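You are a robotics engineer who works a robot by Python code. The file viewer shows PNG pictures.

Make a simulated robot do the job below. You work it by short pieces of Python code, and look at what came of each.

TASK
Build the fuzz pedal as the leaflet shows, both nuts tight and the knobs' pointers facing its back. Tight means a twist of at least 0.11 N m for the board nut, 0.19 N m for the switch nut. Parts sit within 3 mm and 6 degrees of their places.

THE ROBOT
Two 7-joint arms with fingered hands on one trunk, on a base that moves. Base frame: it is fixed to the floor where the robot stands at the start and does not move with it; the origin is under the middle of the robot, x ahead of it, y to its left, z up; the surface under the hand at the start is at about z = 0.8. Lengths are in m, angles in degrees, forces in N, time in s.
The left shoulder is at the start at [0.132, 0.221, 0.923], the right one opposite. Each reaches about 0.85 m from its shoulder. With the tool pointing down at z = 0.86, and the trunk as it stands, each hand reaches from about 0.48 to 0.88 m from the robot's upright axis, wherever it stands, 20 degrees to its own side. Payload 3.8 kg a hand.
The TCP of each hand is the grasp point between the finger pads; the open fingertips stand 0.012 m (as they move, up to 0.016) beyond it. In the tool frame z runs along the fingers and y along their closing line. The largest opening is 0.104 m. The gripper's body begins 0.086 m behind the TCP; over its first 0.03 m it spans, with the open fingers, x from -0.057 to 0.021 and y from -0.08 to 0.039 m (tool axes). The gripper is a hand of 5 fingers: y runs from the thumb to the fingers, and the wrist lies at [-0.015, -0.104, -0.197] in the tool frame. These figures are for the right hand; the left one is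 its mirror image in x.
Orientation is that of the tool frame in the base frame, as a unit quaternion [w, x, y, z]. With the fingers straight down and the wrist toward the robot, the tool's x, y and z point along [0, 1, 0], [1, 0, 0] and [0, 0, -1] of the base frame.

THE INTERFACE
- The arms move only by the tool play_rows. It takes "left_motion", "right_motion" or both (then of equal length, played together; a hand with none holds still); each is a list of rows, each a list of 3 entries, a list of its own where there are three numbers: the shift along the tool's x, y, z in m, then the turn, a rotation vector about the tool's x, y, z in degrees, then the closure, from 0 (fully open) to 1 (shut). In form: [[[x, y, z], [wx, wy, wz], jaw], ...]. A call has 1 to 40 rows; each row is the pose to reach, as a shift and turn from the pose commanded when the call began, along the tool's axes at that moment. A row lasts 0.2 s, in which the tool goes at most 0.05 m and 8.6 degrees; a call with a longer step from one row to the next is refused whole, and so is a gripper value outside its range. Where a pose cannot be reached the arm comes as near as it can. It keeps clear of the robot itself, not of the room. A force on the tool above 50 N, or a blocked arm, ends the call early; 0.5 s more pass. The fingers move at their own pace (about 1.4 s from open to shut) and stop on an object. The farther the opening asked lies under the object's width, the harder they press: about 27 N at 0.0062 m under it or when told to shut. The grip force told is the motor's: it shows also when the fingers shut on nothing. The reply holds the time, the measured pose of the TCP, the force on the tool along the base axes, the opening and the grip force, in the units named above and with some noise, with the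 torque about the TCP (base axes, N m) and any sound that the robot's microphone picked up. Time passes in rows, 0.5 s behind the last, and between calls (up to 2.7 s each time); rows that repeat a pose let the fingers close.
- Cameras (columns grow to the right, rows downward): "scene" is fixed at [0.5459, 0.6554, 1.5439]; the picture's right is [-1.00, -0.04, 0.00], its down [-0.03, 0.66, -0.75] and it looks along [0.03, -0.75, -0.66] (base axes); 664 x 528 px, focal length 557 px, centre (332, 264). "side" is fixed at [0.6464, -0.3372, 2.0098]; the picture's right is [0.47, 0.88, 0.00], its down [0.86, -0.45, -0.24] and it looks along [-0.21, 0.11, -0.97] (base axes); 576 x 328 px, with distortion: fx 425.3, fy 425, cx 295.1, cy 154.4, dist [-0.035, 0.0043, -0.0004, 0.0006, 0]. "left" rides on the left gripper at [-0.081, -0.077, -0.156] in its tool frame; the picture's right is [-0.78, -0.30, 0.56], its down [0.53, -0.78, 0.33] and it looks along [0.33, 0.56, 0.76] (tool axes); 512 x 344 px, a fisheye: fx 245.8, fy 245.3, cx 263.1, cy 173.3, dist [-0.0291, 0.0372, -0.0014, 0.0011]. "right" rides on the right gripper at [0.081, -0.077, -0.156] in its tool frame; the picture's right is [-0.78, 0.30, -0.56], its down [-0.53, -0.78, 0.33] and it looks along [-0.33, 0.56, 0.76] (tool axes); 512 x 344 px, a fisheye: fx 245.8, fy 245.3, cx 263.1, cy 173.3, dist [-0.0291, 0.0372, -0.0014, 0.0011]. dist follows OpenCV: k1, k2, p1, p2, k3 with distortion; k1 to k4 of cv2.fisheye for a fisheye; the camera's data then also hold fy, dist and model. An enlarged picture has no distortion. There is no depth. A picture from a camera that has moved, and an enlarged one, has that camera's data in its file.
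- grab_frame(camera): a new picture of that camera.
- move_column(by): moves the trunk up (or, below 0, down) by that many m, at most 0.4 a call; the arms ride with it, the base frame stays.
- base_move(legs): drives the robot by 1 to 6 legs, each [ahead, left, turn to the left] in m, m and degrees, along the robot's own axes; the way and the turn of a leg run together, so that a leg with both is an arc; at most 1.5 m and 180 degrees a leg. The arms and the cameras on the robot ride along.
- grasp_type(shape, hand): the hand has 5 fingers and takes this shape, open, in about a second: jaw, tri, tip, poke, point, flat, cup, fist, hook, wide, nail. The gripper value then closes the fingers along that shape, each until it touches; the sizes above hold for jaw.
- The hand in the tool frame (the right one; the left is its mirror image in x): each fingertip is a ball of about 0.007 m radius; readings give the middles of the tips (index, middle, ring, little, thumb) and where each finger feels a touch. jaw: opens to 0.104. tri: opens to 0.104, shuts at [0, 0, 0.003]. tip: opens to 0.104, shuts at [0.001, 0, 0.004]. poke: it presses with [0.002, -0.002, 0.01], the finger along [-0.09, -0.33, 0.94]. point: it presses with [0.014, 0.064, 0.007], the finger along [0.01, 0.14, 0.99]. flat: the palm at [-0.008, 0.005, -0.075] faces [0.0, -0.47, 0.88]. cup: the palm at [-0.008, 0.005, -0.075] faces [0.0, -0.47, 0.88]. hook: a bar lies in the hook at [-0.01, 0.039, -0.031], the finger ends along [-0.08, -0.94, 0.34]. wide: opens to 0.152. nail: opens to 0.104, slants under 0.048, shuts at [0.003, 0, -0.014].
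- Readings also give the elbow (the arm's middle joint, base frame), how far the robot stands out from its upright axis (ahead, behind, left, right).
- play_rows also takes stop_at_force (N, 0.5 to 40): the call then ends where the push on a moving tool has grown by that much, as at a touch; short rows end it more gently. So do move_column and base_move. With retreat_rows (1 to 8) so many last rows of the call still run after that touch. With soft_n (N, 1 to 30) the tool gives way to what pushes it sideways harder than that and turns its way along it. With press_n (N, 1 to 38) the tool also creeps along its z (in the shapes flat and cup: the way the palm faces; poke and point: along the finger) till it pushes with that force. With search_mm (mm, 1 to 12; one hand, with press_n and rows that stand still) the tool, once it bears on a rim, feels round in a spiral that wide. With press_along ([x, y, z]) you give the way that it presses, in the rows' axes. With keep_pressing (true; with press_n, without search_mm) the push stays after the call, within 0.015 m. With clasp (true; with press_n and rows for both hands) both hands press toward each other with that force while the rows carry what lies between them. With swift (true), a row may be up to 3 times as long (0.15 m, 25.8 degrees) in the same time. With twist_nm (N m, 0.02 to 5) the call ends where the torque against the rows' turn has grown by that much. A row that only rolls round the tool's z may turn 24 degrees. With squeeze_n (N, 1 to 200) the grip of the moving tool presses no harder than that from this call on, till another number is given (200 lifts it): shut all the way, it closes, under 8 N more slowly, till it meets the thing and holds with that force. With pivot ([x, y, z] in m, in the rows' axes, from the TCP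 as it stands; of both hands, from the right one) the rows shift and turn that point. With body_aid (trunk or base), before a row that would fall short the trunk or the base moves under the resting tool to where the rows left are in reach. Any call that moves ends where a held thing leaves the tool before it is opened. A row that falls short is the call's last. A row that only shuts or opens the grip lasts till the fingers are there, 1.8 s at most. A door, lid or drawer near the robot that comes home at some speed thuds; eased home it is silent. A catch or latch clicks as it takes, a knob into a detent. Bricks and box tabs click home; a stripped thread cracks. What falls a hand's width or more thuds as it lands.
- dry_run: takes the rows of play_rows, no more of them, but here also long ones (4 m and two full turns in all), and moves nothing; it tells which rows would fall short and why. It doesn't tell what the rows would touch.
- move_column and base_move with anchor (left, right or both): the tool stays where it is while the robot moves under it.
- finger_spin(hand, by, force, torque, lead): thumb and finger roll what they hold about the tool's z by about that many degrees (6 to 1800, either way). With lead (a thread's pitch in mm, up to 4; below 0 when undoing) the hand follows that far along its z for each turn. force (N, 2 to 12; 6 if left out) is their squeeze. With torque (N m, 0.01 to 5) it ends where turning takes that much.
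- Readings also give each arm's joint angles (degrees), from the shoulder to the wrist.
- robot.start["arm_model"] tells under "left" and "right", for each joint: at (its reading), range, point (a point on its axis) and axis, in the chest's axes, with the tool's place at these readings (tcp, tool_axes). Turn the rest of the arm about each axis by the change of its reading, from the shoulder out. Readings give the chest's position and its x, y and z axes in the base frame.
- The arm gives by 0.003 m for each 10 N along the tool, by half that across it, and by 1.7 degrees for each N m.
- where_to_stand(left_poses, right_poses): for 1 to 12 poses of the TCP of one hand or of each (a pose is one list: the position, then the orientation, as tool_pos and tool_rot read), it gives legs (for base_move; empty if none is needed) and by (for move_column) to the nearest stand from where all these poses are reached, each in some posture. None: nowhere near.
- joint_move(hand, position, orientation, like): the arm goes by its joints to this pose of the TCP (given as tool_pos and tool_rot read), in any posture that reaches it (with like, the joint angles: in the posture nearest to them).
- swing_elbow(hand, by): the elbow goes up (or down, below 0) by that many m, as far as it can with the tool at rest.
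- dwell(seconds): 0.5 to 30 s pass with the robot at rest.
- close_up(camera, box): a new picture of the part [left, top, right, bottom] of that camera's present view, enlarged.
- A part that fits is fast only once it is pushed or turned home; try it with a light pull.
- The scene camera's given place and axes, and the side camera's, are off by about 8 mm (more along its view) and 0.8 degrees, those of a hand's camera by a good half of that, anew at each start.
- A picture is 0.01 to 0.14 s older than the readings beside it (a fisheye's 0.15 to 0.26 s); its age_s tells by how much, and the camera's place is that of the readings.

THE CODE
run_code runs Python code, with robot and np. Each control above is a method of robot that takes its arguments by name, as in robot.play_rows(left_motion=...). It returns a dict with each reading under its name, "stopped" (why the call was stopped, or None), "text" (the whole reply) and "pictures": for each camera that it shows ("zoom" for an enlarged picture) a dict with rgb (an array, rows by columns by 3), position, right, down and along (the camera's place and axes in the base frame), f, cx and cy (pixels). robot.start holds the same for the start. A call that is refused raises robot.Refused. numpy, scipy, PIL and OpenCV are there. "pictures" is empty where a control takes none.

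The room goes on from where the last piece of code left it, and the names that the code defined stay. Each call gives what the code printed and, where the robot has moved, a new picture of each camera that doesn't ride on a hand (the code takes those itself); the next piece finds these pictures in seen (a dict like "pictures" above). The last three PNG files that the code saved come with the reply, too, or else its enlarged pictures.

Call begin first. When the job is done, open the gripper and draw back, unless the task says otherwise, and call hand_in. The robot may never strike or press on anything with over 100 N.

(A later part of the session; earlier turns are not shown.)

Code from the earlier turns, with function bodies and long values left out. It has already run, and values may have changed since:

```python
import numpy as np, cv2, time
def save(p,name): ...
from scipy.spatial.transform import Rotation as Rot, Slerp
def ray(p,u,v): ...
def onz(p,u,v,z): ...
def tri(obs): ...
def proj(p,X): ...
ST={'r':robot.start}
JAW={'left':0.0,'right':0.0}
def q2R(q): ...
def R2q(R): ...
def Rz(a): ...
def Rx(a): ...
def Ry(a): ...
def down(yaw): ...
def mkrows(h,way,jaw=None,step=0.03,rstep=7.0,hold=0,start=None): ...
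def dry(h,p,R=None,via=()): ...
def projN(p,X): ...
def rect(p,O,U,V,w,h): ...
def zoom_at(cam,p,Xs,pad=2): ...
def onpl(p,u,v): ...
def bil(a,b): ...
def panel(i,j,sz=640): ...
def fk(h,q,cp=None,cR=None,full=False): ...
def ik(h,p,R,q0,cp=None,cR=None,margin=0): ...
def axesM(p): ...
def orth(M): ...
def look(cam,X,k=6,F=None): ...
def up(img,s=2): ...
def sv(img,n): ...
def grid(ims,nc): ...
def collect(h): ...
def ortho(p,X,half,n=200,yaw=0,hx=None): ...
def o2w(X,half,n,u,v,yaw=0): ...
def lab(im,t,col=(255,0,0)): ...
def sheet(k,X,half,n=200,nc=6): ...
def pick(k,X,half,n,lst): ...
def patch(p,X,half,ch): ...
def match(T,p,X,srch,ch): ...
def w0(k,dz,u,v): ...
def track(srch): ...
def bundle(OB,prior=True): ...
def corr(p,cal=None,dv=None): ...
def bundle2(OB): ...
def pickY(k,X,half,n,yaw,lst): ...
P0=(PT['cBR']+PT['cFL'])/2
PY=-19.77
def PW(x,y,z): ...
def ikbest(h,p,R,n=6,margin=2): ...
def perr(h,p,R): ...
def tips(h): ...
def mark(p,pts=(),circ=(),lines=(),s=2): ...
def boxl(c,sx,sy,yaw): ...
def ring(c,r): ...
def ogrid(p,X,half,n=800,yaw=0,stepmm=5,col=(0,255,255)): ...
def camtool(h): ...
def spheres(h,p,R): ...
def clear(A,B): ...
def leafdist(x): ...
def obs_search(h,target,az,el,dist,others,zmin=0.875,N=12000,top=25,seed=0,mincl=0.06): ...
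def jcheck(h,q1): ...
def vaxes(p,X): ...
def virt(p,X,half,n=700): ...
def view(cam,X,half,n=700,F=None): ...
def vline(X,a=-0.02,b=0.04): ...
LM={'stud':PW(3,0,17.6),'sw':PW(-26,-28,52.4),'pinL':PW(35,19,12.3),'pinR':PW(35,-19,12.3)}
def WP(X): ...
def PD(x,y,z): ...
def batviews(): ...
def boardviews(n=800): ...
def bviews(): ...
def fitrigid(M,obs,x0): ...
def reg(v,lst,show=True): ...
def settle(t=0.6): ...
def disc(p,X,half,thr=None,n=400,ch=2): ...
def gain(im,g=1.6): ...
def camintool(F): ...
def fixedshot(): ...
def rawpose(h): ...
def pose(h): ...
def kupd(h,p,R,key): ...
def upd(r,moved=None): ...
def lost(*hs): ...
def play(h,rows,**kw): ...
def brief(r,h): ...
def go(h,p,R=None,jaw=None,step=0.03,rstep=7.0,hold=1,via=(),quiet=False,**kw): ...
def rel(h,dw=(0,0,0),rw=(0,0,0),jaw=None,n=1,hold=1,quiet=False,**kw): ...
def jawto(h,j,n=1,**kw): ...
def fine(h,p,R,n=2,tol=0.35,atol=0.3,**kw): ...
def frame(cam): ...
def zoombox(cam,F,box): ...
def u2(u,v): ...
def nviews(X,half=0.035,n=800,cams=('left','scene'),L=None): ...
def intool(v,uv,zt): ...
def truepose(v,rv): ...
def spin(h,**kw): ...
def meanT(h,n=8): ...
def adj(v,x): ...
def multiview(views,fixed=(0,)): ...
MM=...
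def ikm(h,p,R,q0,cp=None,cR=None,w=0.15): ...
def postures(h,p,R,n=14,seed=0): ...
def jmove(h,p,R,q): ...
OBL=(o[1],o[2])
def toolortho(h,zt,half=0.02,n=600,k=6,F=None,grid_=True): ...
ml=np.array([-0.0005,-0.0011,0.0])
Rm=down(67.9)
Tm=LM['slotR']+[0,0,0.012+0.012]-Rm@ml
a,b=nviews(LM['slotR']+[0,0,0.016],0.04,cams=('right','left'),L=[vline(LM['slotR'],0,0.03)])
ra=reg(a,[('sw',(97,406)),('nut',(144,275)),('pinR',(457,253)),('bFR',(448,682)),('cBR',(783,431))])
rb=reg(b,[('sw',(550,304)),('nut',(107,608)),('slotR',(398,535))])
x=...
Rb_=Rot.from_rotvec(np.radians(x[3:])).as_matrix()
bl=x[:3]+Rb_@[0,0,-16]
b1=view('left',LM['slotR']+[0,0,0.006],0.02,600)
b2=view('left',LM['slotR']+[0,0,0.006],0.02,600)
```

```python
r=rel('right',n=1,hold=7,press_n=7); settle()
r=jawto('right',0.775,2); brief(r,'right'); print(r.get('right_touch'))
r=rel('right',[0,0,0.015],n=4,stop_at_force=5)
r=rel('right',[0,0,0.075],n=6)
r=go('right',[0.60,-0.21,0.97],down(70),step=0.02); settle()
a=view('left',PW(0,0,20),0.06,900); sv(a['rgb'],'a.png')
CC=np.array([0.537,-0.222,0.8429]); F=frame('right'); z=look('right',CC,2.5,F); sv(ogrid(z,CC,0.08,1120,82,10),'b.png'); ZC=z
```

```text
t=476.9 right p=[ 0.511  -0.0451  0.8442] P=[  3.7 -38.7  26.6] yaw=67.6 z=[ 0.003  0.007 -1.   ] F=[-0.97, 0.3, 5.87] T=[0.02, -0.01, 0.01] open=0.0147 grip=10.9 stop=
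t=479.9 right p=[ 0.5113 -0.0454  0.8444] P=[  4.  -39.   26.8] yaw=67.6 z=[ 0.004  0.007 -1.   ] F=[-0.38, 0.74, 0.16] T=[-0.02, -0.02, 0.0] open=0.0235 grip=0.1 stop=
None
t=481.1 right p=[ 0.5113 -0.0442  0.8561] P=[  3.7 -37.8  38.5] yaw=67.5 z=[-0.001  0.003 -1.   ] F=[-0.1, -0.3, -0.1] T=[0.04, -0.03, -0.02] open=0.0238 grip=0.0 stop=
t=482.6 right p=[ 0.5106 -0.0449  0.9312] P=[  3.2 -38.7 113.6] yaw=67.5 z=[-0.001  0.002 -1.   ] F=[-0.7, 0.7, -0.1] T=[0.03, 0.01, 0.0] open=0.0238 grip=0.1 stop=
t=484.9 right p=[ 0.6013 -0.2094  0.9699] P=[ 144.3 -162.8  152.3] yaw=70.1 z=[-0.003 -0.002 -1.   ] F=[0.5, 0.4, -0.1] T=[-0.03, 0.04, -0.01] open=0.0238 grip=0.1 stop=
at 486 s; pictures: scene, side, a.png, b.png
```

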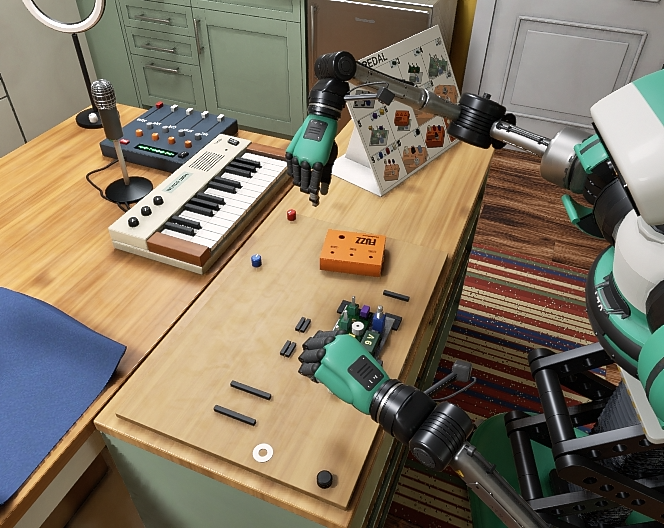

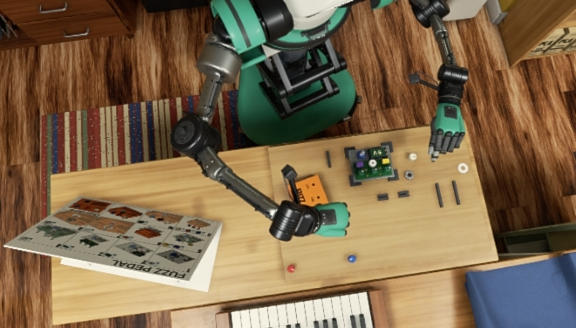

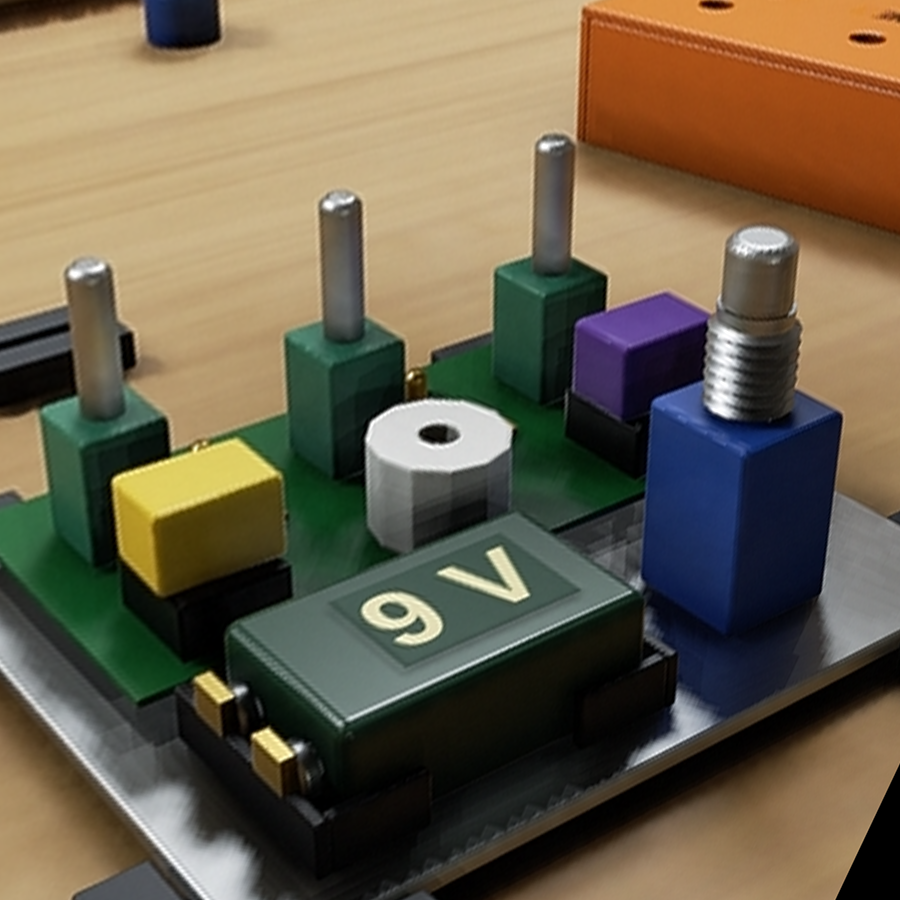

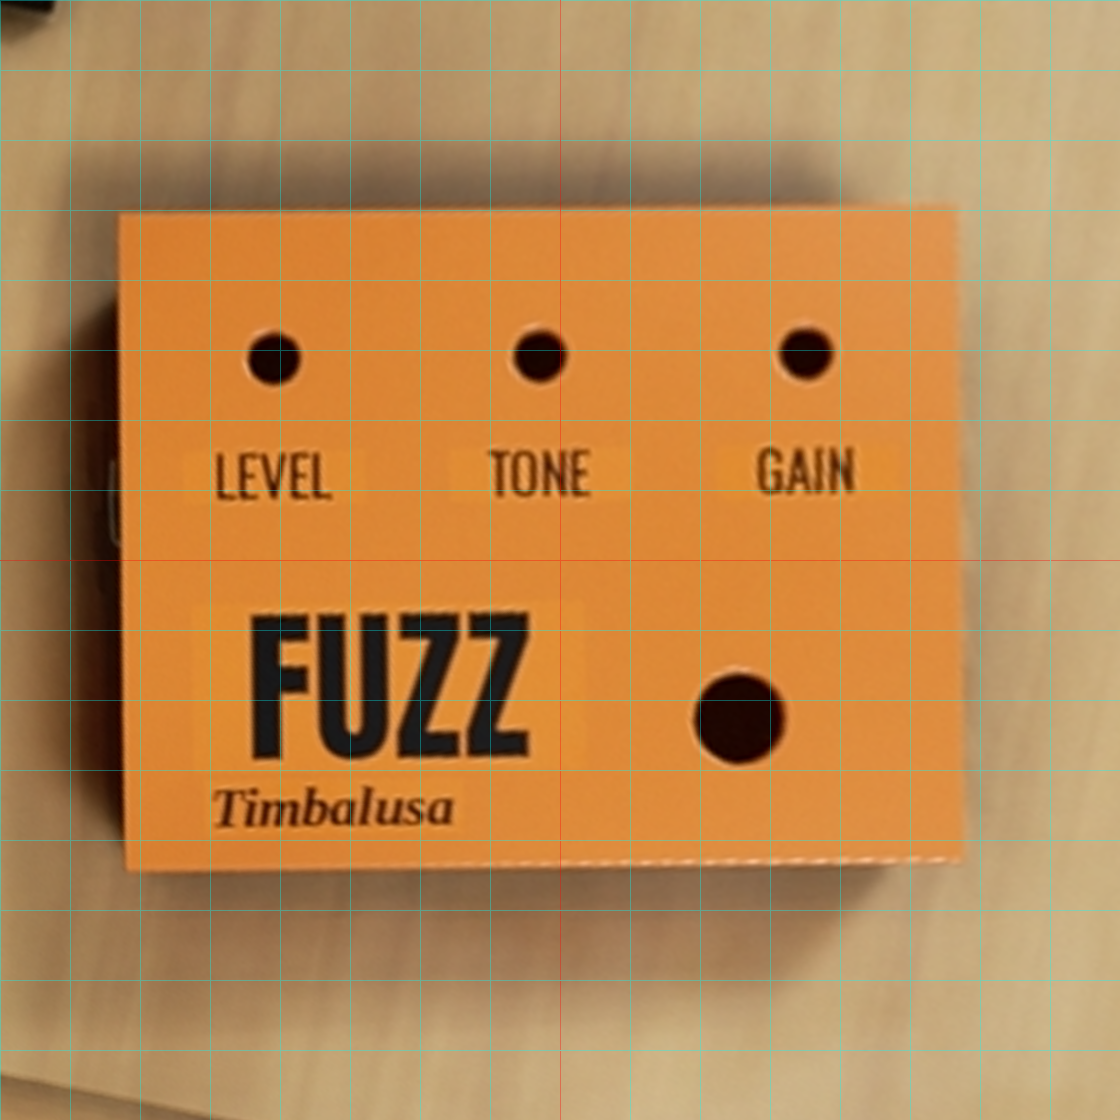

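```python
CC=o2w(CC,0.08,1120,541.75,537.75,82); CY=82.55; print(CC)
Rc=down(CY); Gc=CC+Rc@[0.005,0,0]
upd(robot.grasp_type(shape='jaw',hand='right')); JAW['right']=0
r=go('right',Gc+[0,0,0.025],Rc,via=[(Gc+[0,0,0.07],Rc)],step=0.015,jaw=0); settle(); fine('right',Gc+[0,0,0.025],Rc); settle(); print(ST['r']['right_fingertips'],ST['r']['right_joint angles'],ST['r']['right_elbow'])
L=[boxl(CC,0.094,0.12,CY)]; cs=[(t,0.007) for t in tips('right')]
a=view('left',CC+[0,0,0.02],0.09,800); b=view('scene',CC+[0,0,0.02],0.09,800); sv(np.hstack([mark(a,circ=cs,lines=L,s=1),mark(b,circ=cs,lines=L,s=1)]),'a.png')
c=view('right',CC+[0,0,0.01],0.08,800); sv(mark(c,circ=cs,lines=L,s=1),'b.png')
```

```text
[ 0.5349 -0.2186  0.8429]
t=489.2 right p=[ 0.5301 -0.2193  0.8672] P=[  80.6 -196.2   49.6] yaw=82.8 z=[ 0.003 -0.    -1.   ] F=[-0.2, -0.7, -0.5] T=[-0.05, 0.02, -0.04] open=0.1037 grip=0.1 stop=
  fine err [ 0.2 -0.   0.2] 0.22
[[0.0059, 0.058, 0.0031], [-0.011, 0.0586, 0.0046], [-0.028, 0.06, -0.0004], [-0.0409, 0.0539, -0.0173], [0.0009, -0.0587, 0.0018]] [85.8, 60.9, -57.6, 94.4, 110.6, -81.3, -51.7] [0.2505, -0.4674, 0.9818]
at 491 s; pictures: scene, side, a.png, b.png
```

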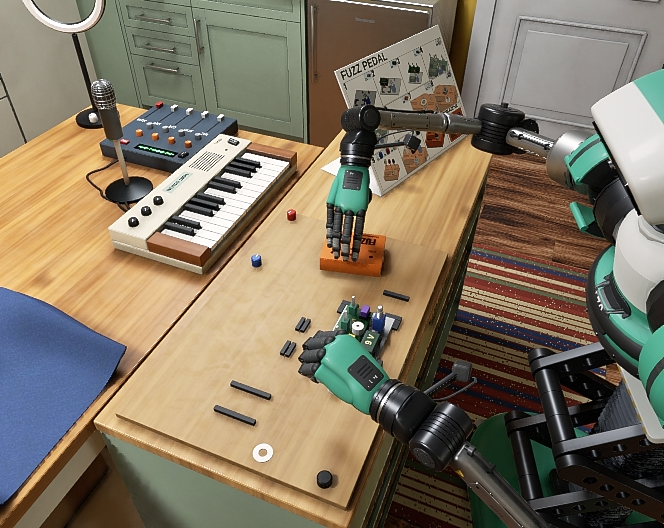

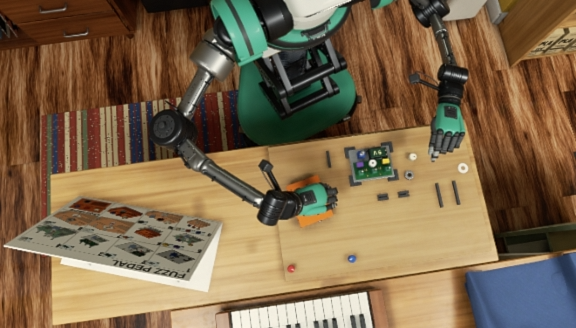

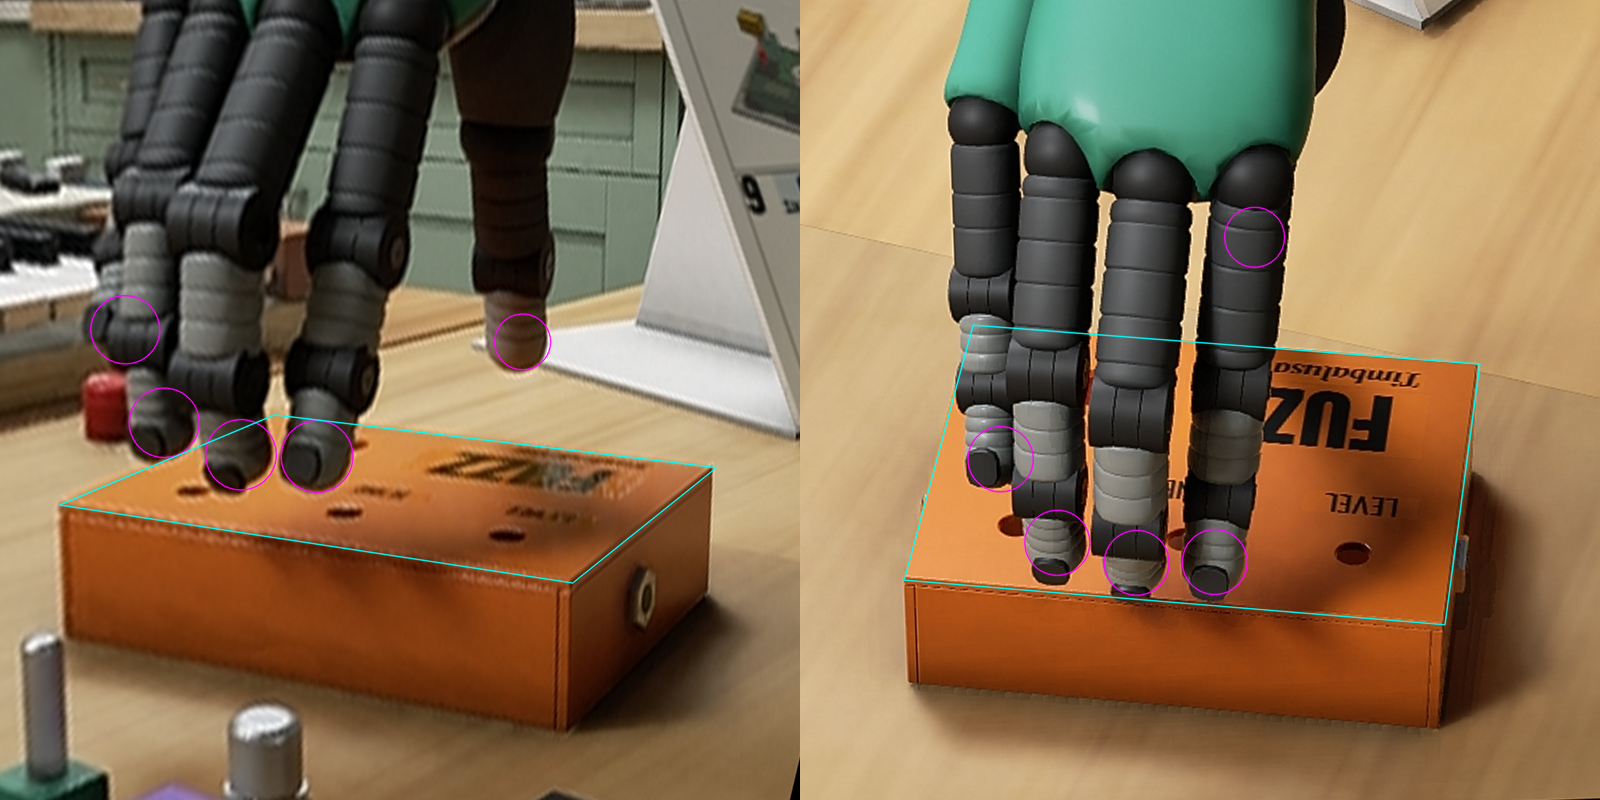

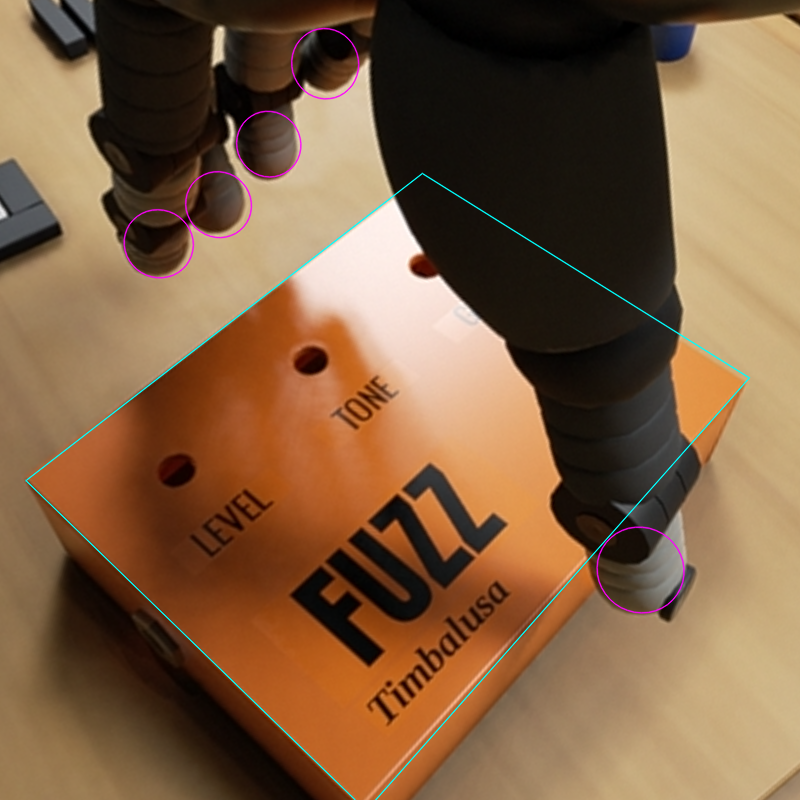

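```python
r=go('right',[Gc[0],Gc[1],0.8368],Rc,step=0.004,stop_at_force=3); settle(); print(ST['r'].get('right_touch'))
r=jawto('right',1.0,4,squeeze_n=16); brief(r,'right'); print(r['right_fingertips'],r.get('right_touch')); settle()
GRC=pose('right'); c0=view('right',pose('right')[0],0.08,700)
r=rel('right',[0,0,0.02],n=7); settle(1.0); brief(ST['r'],'right'); print(ST['r']['right_fingertips'],ST['r'].get('right_touch'))
c1=view('right',pose('right')[0],0.08,700); sv(np.hstack([c0['rgb'],c1['rgb']]),'b.png')
p,R=pose('right'); c=CC+(p-GRC[0]); L=[boxl(c,0.094,0.12,CY)]
a=view('left',c,0.09,800); b=view('scene',c,0.09,800); sv(np.hstack([mark(a,lines=L,s=1),mark(b,lines=L,s=1)]),'a.png')
```

```text
t=492.9 right p=[ 0.53   -0.2179  0.837 ] P=[  80.  -194.9   19.5] yaw=82.5 z=[-0.001  0.001 -1.   ] F=[-0.1, -0.1, -0.4] T=[-0.01, -0.03, -0.02] open=0.1037 grip=0.0 stop=
None
t=494.9 right p=[ 0.53   -0.2179  0.837 ] P=[  80.  -194.9   19.5] yaw=82.5 z=[-0.001  0.001 -1.   ] F=[-0.06, -0.13, -0.06] T=[-0.01, 0.02, 0.0] open=0.0892 grip=16.0 stop=
[[0.006, 0.0514, 0.0036], [-0.0112, 0.052, 0.0036], [-0.0278, 0.0523, -0.0004], [-0.042, 0.0469, -0.0143], [0.0014, -0.0532, 0.0032]] [[0.0064, 0.0471, -0.003], [-0.0113, 0.0473, 0.0045], [-0.0281, 0.0474, 0.0004], None, [0.0015, -0.0471, -0.0045]]
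t=497.2 right p=[ 0.5297 -0.2182  0.8572] P=[  79.8 -195.2   39.7] yaw=82.4 z=[-0.001  0.004 -1.   ] F=[0.2, 0.5, -1.6] T=[0.0, 0.01, 0.03] open=0.0893 grip=16.1 stop=
t=498.2 right p=[ 0.5297 -0.2182  0.8572] P=[  79.8 -195.2   39.7] yaw=82.4 z=[-0.001  0.004 -1.   ] F=[0.13, -0.14, -1.17] T=[0.0, 0.03, 0.03] open=0.0893 grip=15.9 stop=
[[0.0057, 0.0509, 0.0042], [-0.0112, 0.052, 0.0036], [-0.0278, 0.0523, -0.0004], [-0.042, 0.0469, -0.0143], [-0.0006, -0.052, 0.0027]] [[0.0063, 0.0473, -0.0034], [-0.0114, 0.0468, 0.0039], [-0.0276, 0.0473, -0.0005], None, [-0.0003, -0.0474, -0.0053]]
at 498 s; pictures: scene, side, b.png, a.png
```

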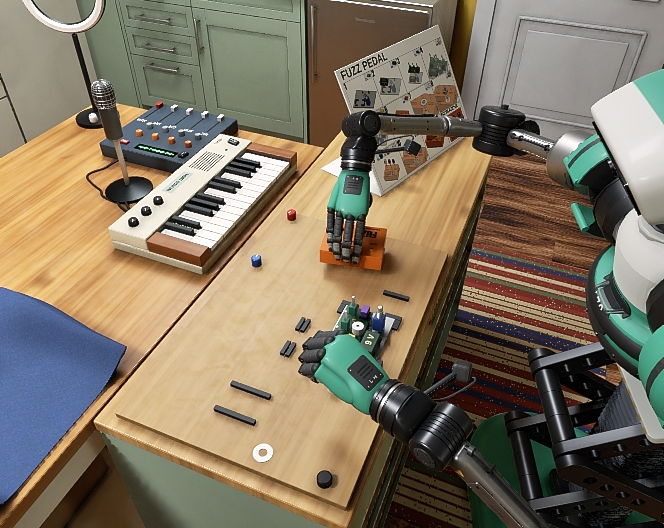

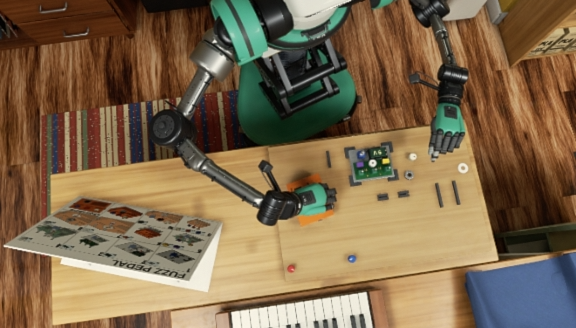

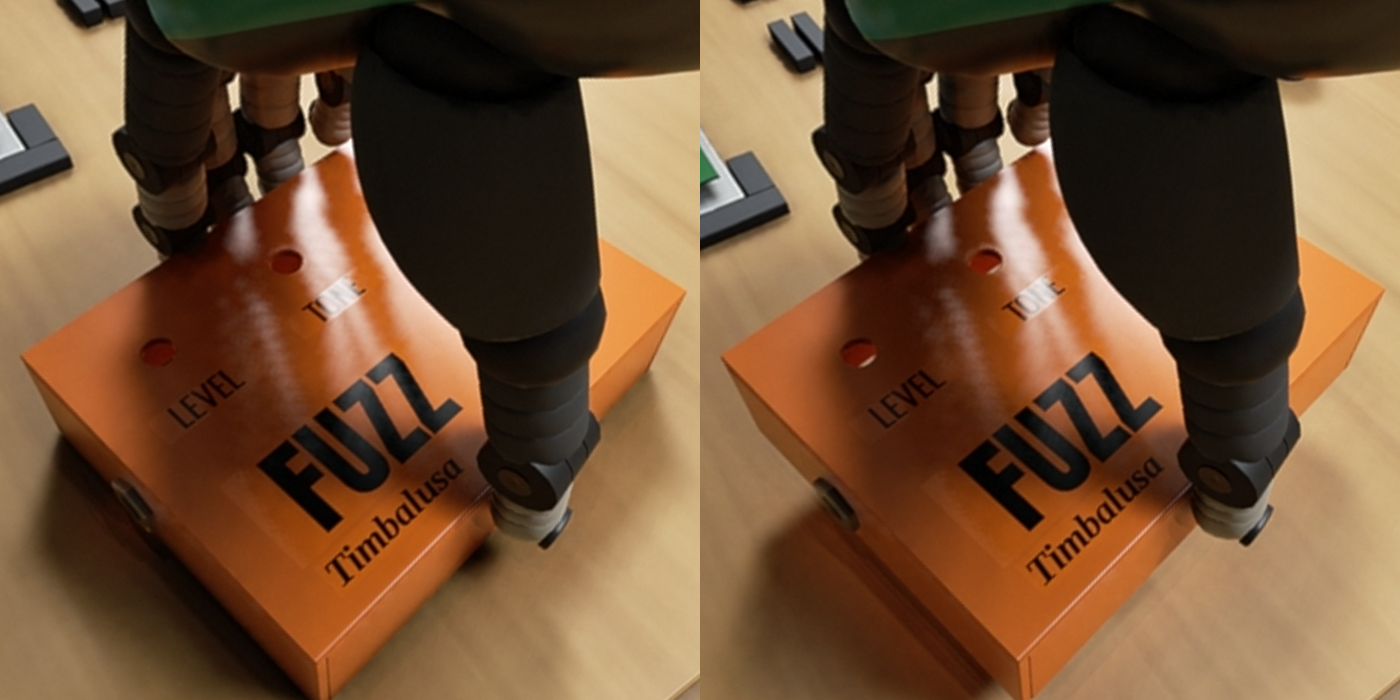

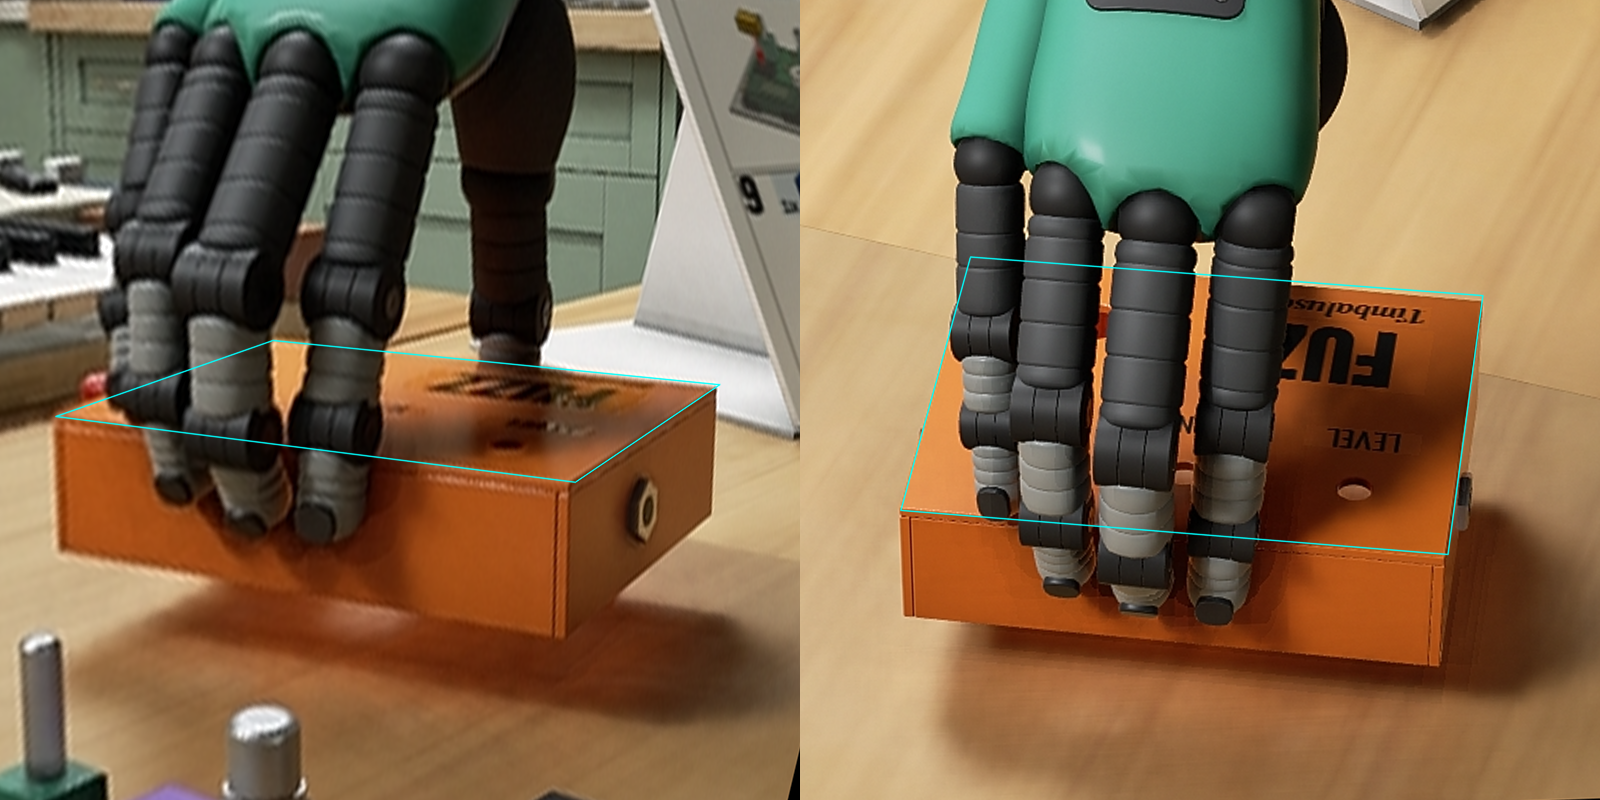

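```python
cl=GRC[1].T@(CC-GRC[0]); Rcl=GRC[1].T@Rz(CY); print(cl*1000)
Rt=Rz(PY-0.1)@Rcl.T; Tc=PW(0.2,0,31)-Rt@cl
OBL2=(OBL[0]+[-0.03,0.10,0.0],OBL[1])
print([round(clear(spheres('left',*OBL2),spheres('right',Tc+[0,0,z],Rt)),3) for z in (0,0.07)],dry('left',*OBL2).split('\n')[0])
via=[([0.53,-0.215,0.92],None),([0.53,-0.13,0.92],Rz(50)@Rt),(Tc+[0,-0.04,0.075],Rt)]
print(dry('right',Tc,Rt,via=via+[(Tc+[0,0,0.07],Rt)]).split('\n')[0])
```

```text
[-4.9322 -0.0028 -5.8583]
[np.float64(0.086), np.float64(0.117)] every row is in reach
every row is in reach
at 498 s; pictures: scene, side
```

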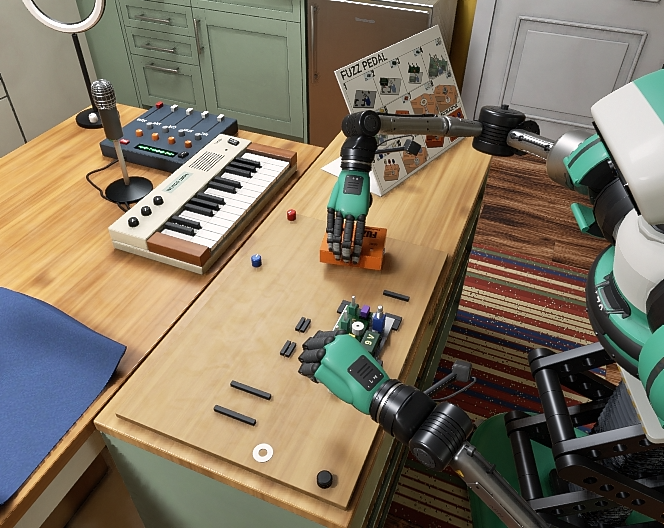

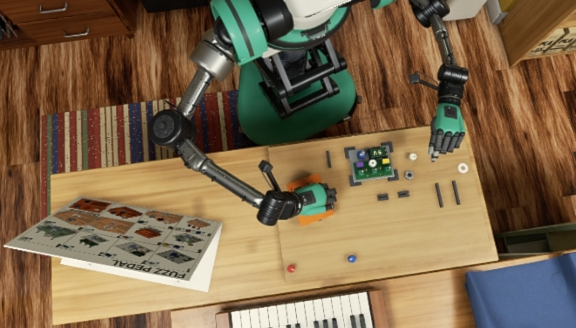

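```python
OBL2=(OBL[0]+[-0.03,0.085,0.0],OBL[1])
r=go('left',*OBL2,step=0.015); print(r['left_elbow'])
r=go('right',Tc+[0,0,0.065],Rt,via=via,step=0.015,rstep=4.5); print(r['right_joint angles'],r['right_elbow']); settle(); fine('right',Tc+[0,0,0.060],Rt); settle()
def cviews(zc=40):
    a=view('left',PW(0,0,zc),0.09,900); b=view('scene',PW(0,0,zc),0.09,900); c=view('right',PW(0,10,zc),0.09,900)
    sv(np.hstack([a['rgb'],b['rgb']]),'a.png'); sv(c['rgb'],'b.png'); return a,b,c
a,b,c=cviews(45)
```

```text
t=500.1 left p=[0.5559 0.1952 0.9079] P=[-35.3 202.6  90.3] yaw=-36.6 z=[ 0.584 -0.482 -0.653] F=[0.1, 0.4, 0.8] T=[-0.02, 0.0, 0.0] open=0.0203 grip=0.1 stop=
[0.1176, 0.4565, 0.8487]
t=507.1 right p=[ 0.5226 -0.0035  0.9082] P=[ 0.6  4.3 90.6] yaw=-19.8 z=[ 0.004 -0.003 -1.   ] F=[-0.1, -0.4, -1.7] T=[-0.01, -0.05, 0.02] open=0.0894 grip=15.6 stop=
[113.9, 24.2, -84.3, 108.1, 62.1, -102.8, 98.0] [0.3667, -0.3188, 1.0607]
  fine err [-0.5 -0.6 -0.2] 0.1
at 510 s; pictures: scene, side, a.png, b.png
```

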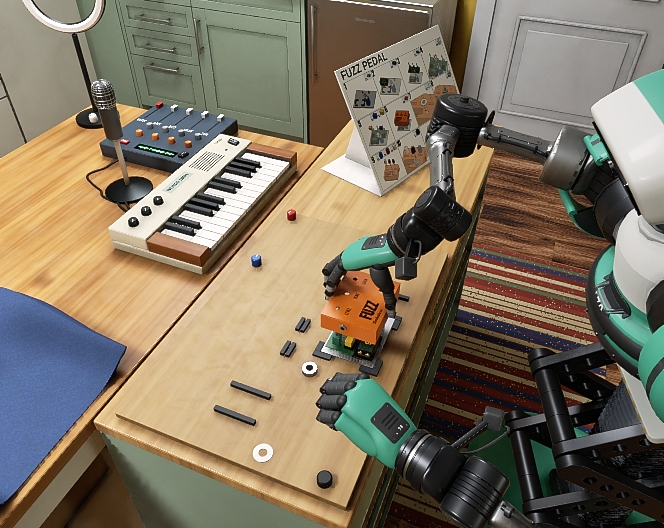

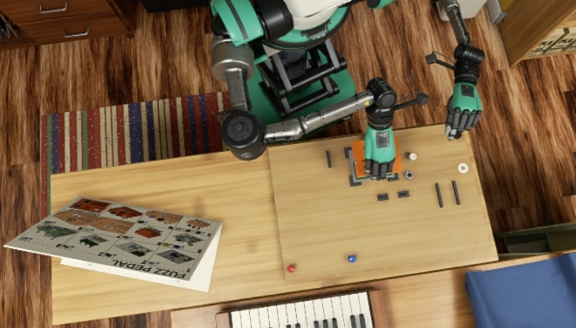

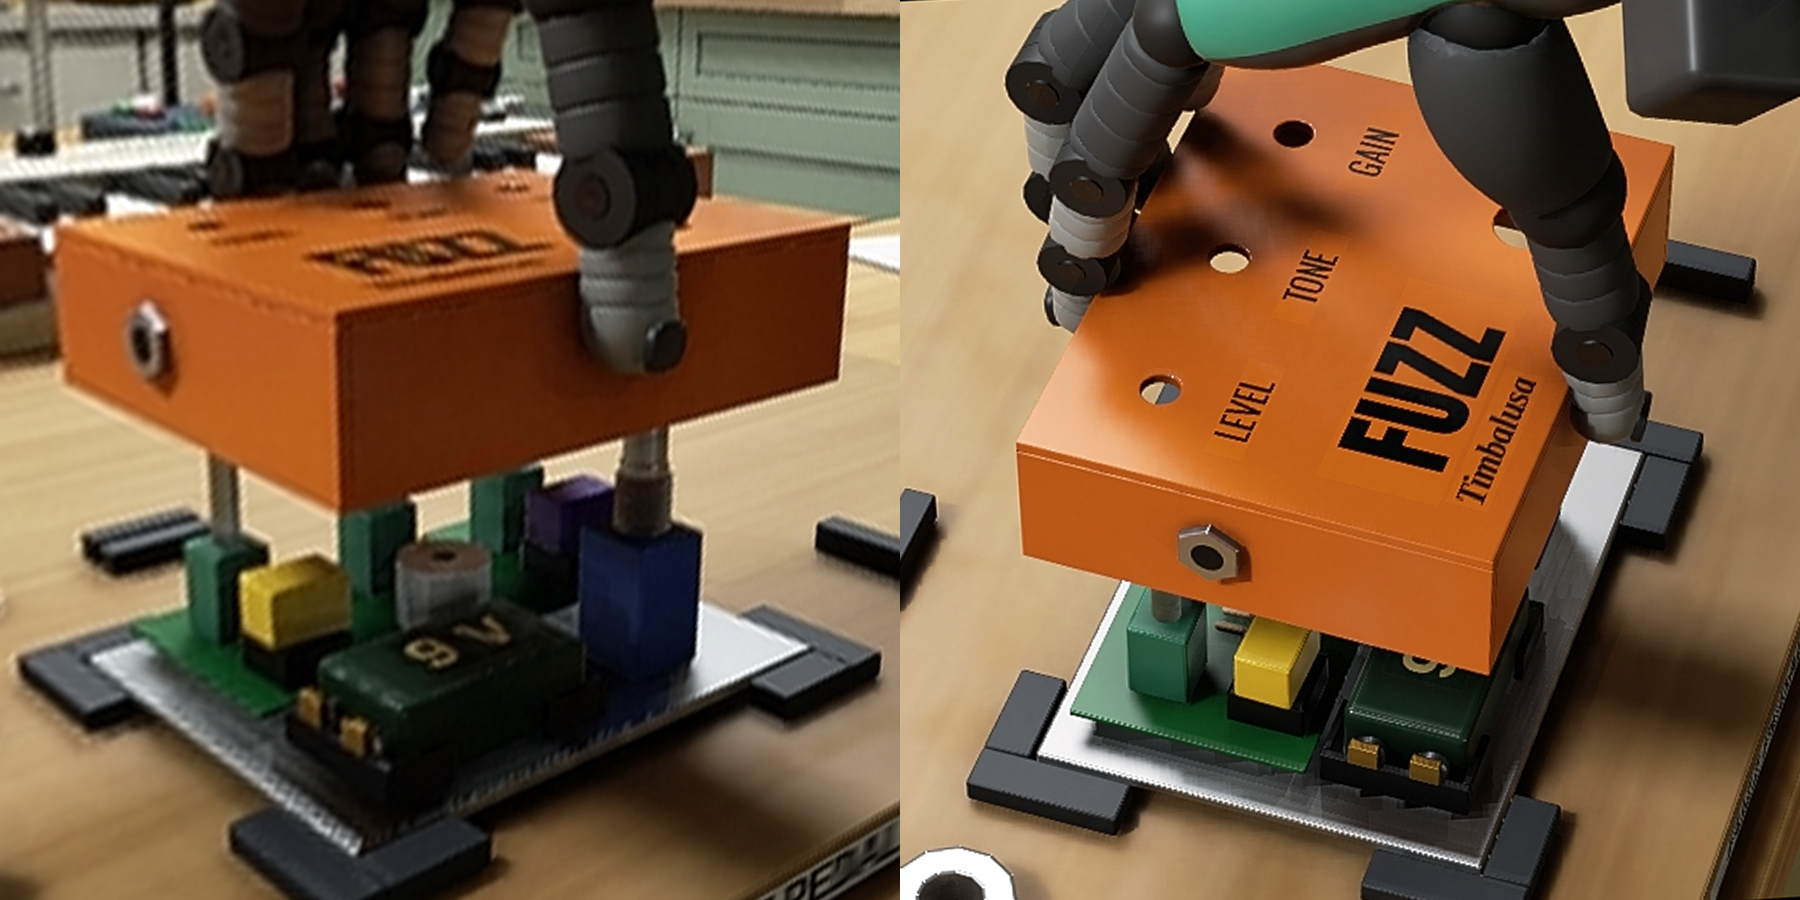

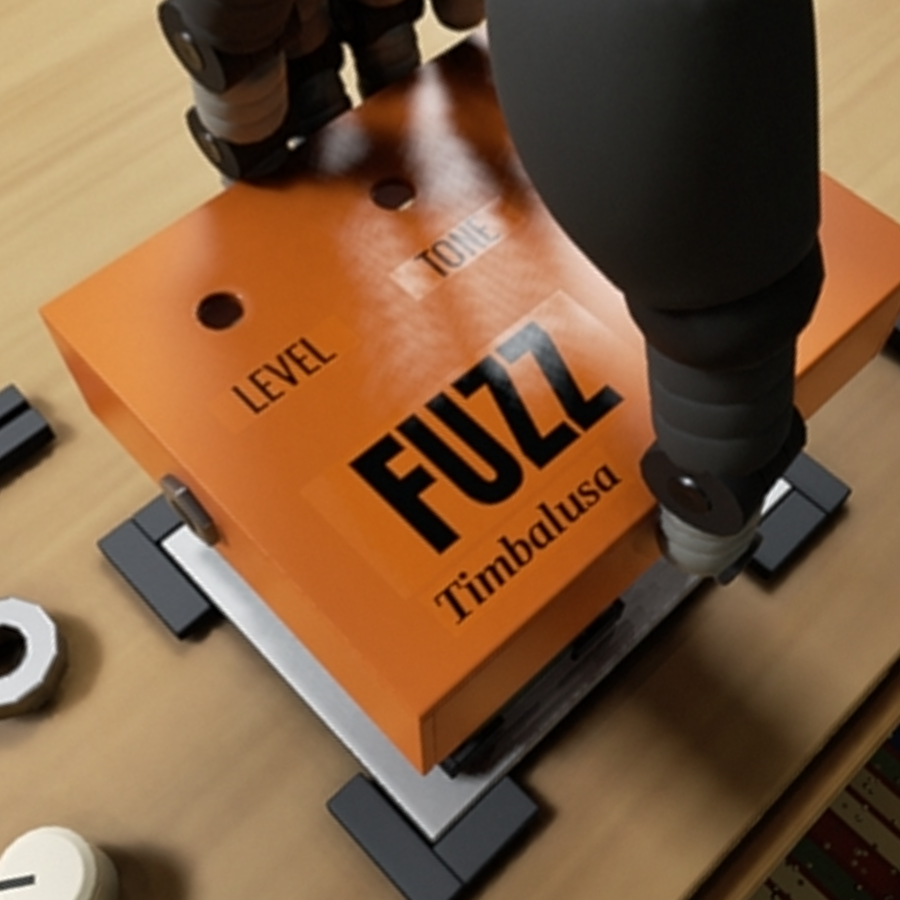

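```python
CM={'tBL':(47,60,0),'tFL':(-47,60,0),'tFR':(-47,-60,0),'tBR':(47,-60,0),'bBL':(47,60,-31),'bFL':(-47,60,-31),'bFR':(-47,-60,-31),'h1':(26,38,0),'h2':(26,0,0),'h3':(26,-38,0),'hs':(-26,-28,0)}
for k,uv in [('cBL',(137,757)),('cFL',(581,866)),('cFR',(744,454))]: print(k,WP(onz(b,*uv,P0[2]-0.0002)).round(1))
LM['cFL']=PW(-46.5,59.8,-0.2)
ra=reg(a,[('cBL',(90,658)),('cFL',(357,853)),('cFR',(811,648))]); rb=reg(b,[('cBL',(137,757)),('cFL',(581,866)),('cFR',(744,454))]); rc=reg(c,[('cBL',(160,543)),('cFL',(433,843)),('cFR',(793,486))])
x=fitrigid(CM,[(ra,[('tBL',(55,227)),('tFL',(334,313)),('tFR',(853,219)),('bBL',(64,383)),('bFL',(341,514)),('bFR',(840,378))]),
(rb,[('tBL',(116,442)),('tFL',(594,559)),('tFR',(773,146)),('bBL',(124,555)),('bFL',(588,674)),('h1',(260,388)),('h2',(330,258)),('h3',(394,134))]),
(rc,[('tBL',(40,310)),('tFL',(419,716)),('bFL',(424,774)),('h1',(220,311)),('h2',(392,195))])],[0,0,90,0,0,0]); print(WP(pose('right')[0]))
```

```text
cBL [46.4 59.7 -0.2]
cFL [-46.5  58.5  -0.2]
cFR [-46.4 -59.7  -0.2]
  reg [[-0.9, 1.1], [1.3, -0.9], [-0.5, -0.1]] [ 1.2 -3.3 -2.5  0.7  1.3 -0.2]
  reg [[0.8, 1.8], [-0.3, -2.5], [-0.4, 0.7]] [-0.1 -3.2 -3.3  0.1  0.6  0.3]
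  reg [[-0.0, 0.7], [-0.2, -0.2], [0.4, -0.7]] [ 2.3 -1.3 -2.  -0.   0.4 -0.6]
pose [-0.96  0.22 90.22  0.19  0.21 -0.92] res [[-1.0, -1.0], [3.0, -2.0], [2.0, 3.0], [4.0, 1.0], [1.0, -0.0], [2.0, 1.0], [-4.0, 1.0], [-3.0, 2.0], [1.0, -4.0], [-3.0, 0.0], [-0.0, -1.0], [-2.0, 1.0], [-3.0, -0.0], [-2.0, -0.0], [-4.0, -1.0], [0.0, 6.0], [0.0, 5.0], [1.0, -0.0], [2.0, -2.0]]
[-0.3282  4.5127 84.9521]
at 510 s; pictures: none, as the robot has not moved
```

```python
rel('right',PD(1.1,-0.2,-5),[0,0,0.7],n=2,quiet=True)
r=rel('right',PD(0,0,-28),n=8,stop_at_force=3); settle()
a,b,c=cviews(30)
```

```text
t=512.2 right p=[ 0.5227 -0.0036  0.8694] P=[ 0.7  4.3 51.8] yaw=-19.2 z=[ 0.002  0.001 -1.   ] F=[0.0, -0.4, -1.7] T=[-0.03, 0.03, 0.04] open=0.0891 grip=15.9 stop=
at 513 s; pictures: scene, side, a.png, b.png
```

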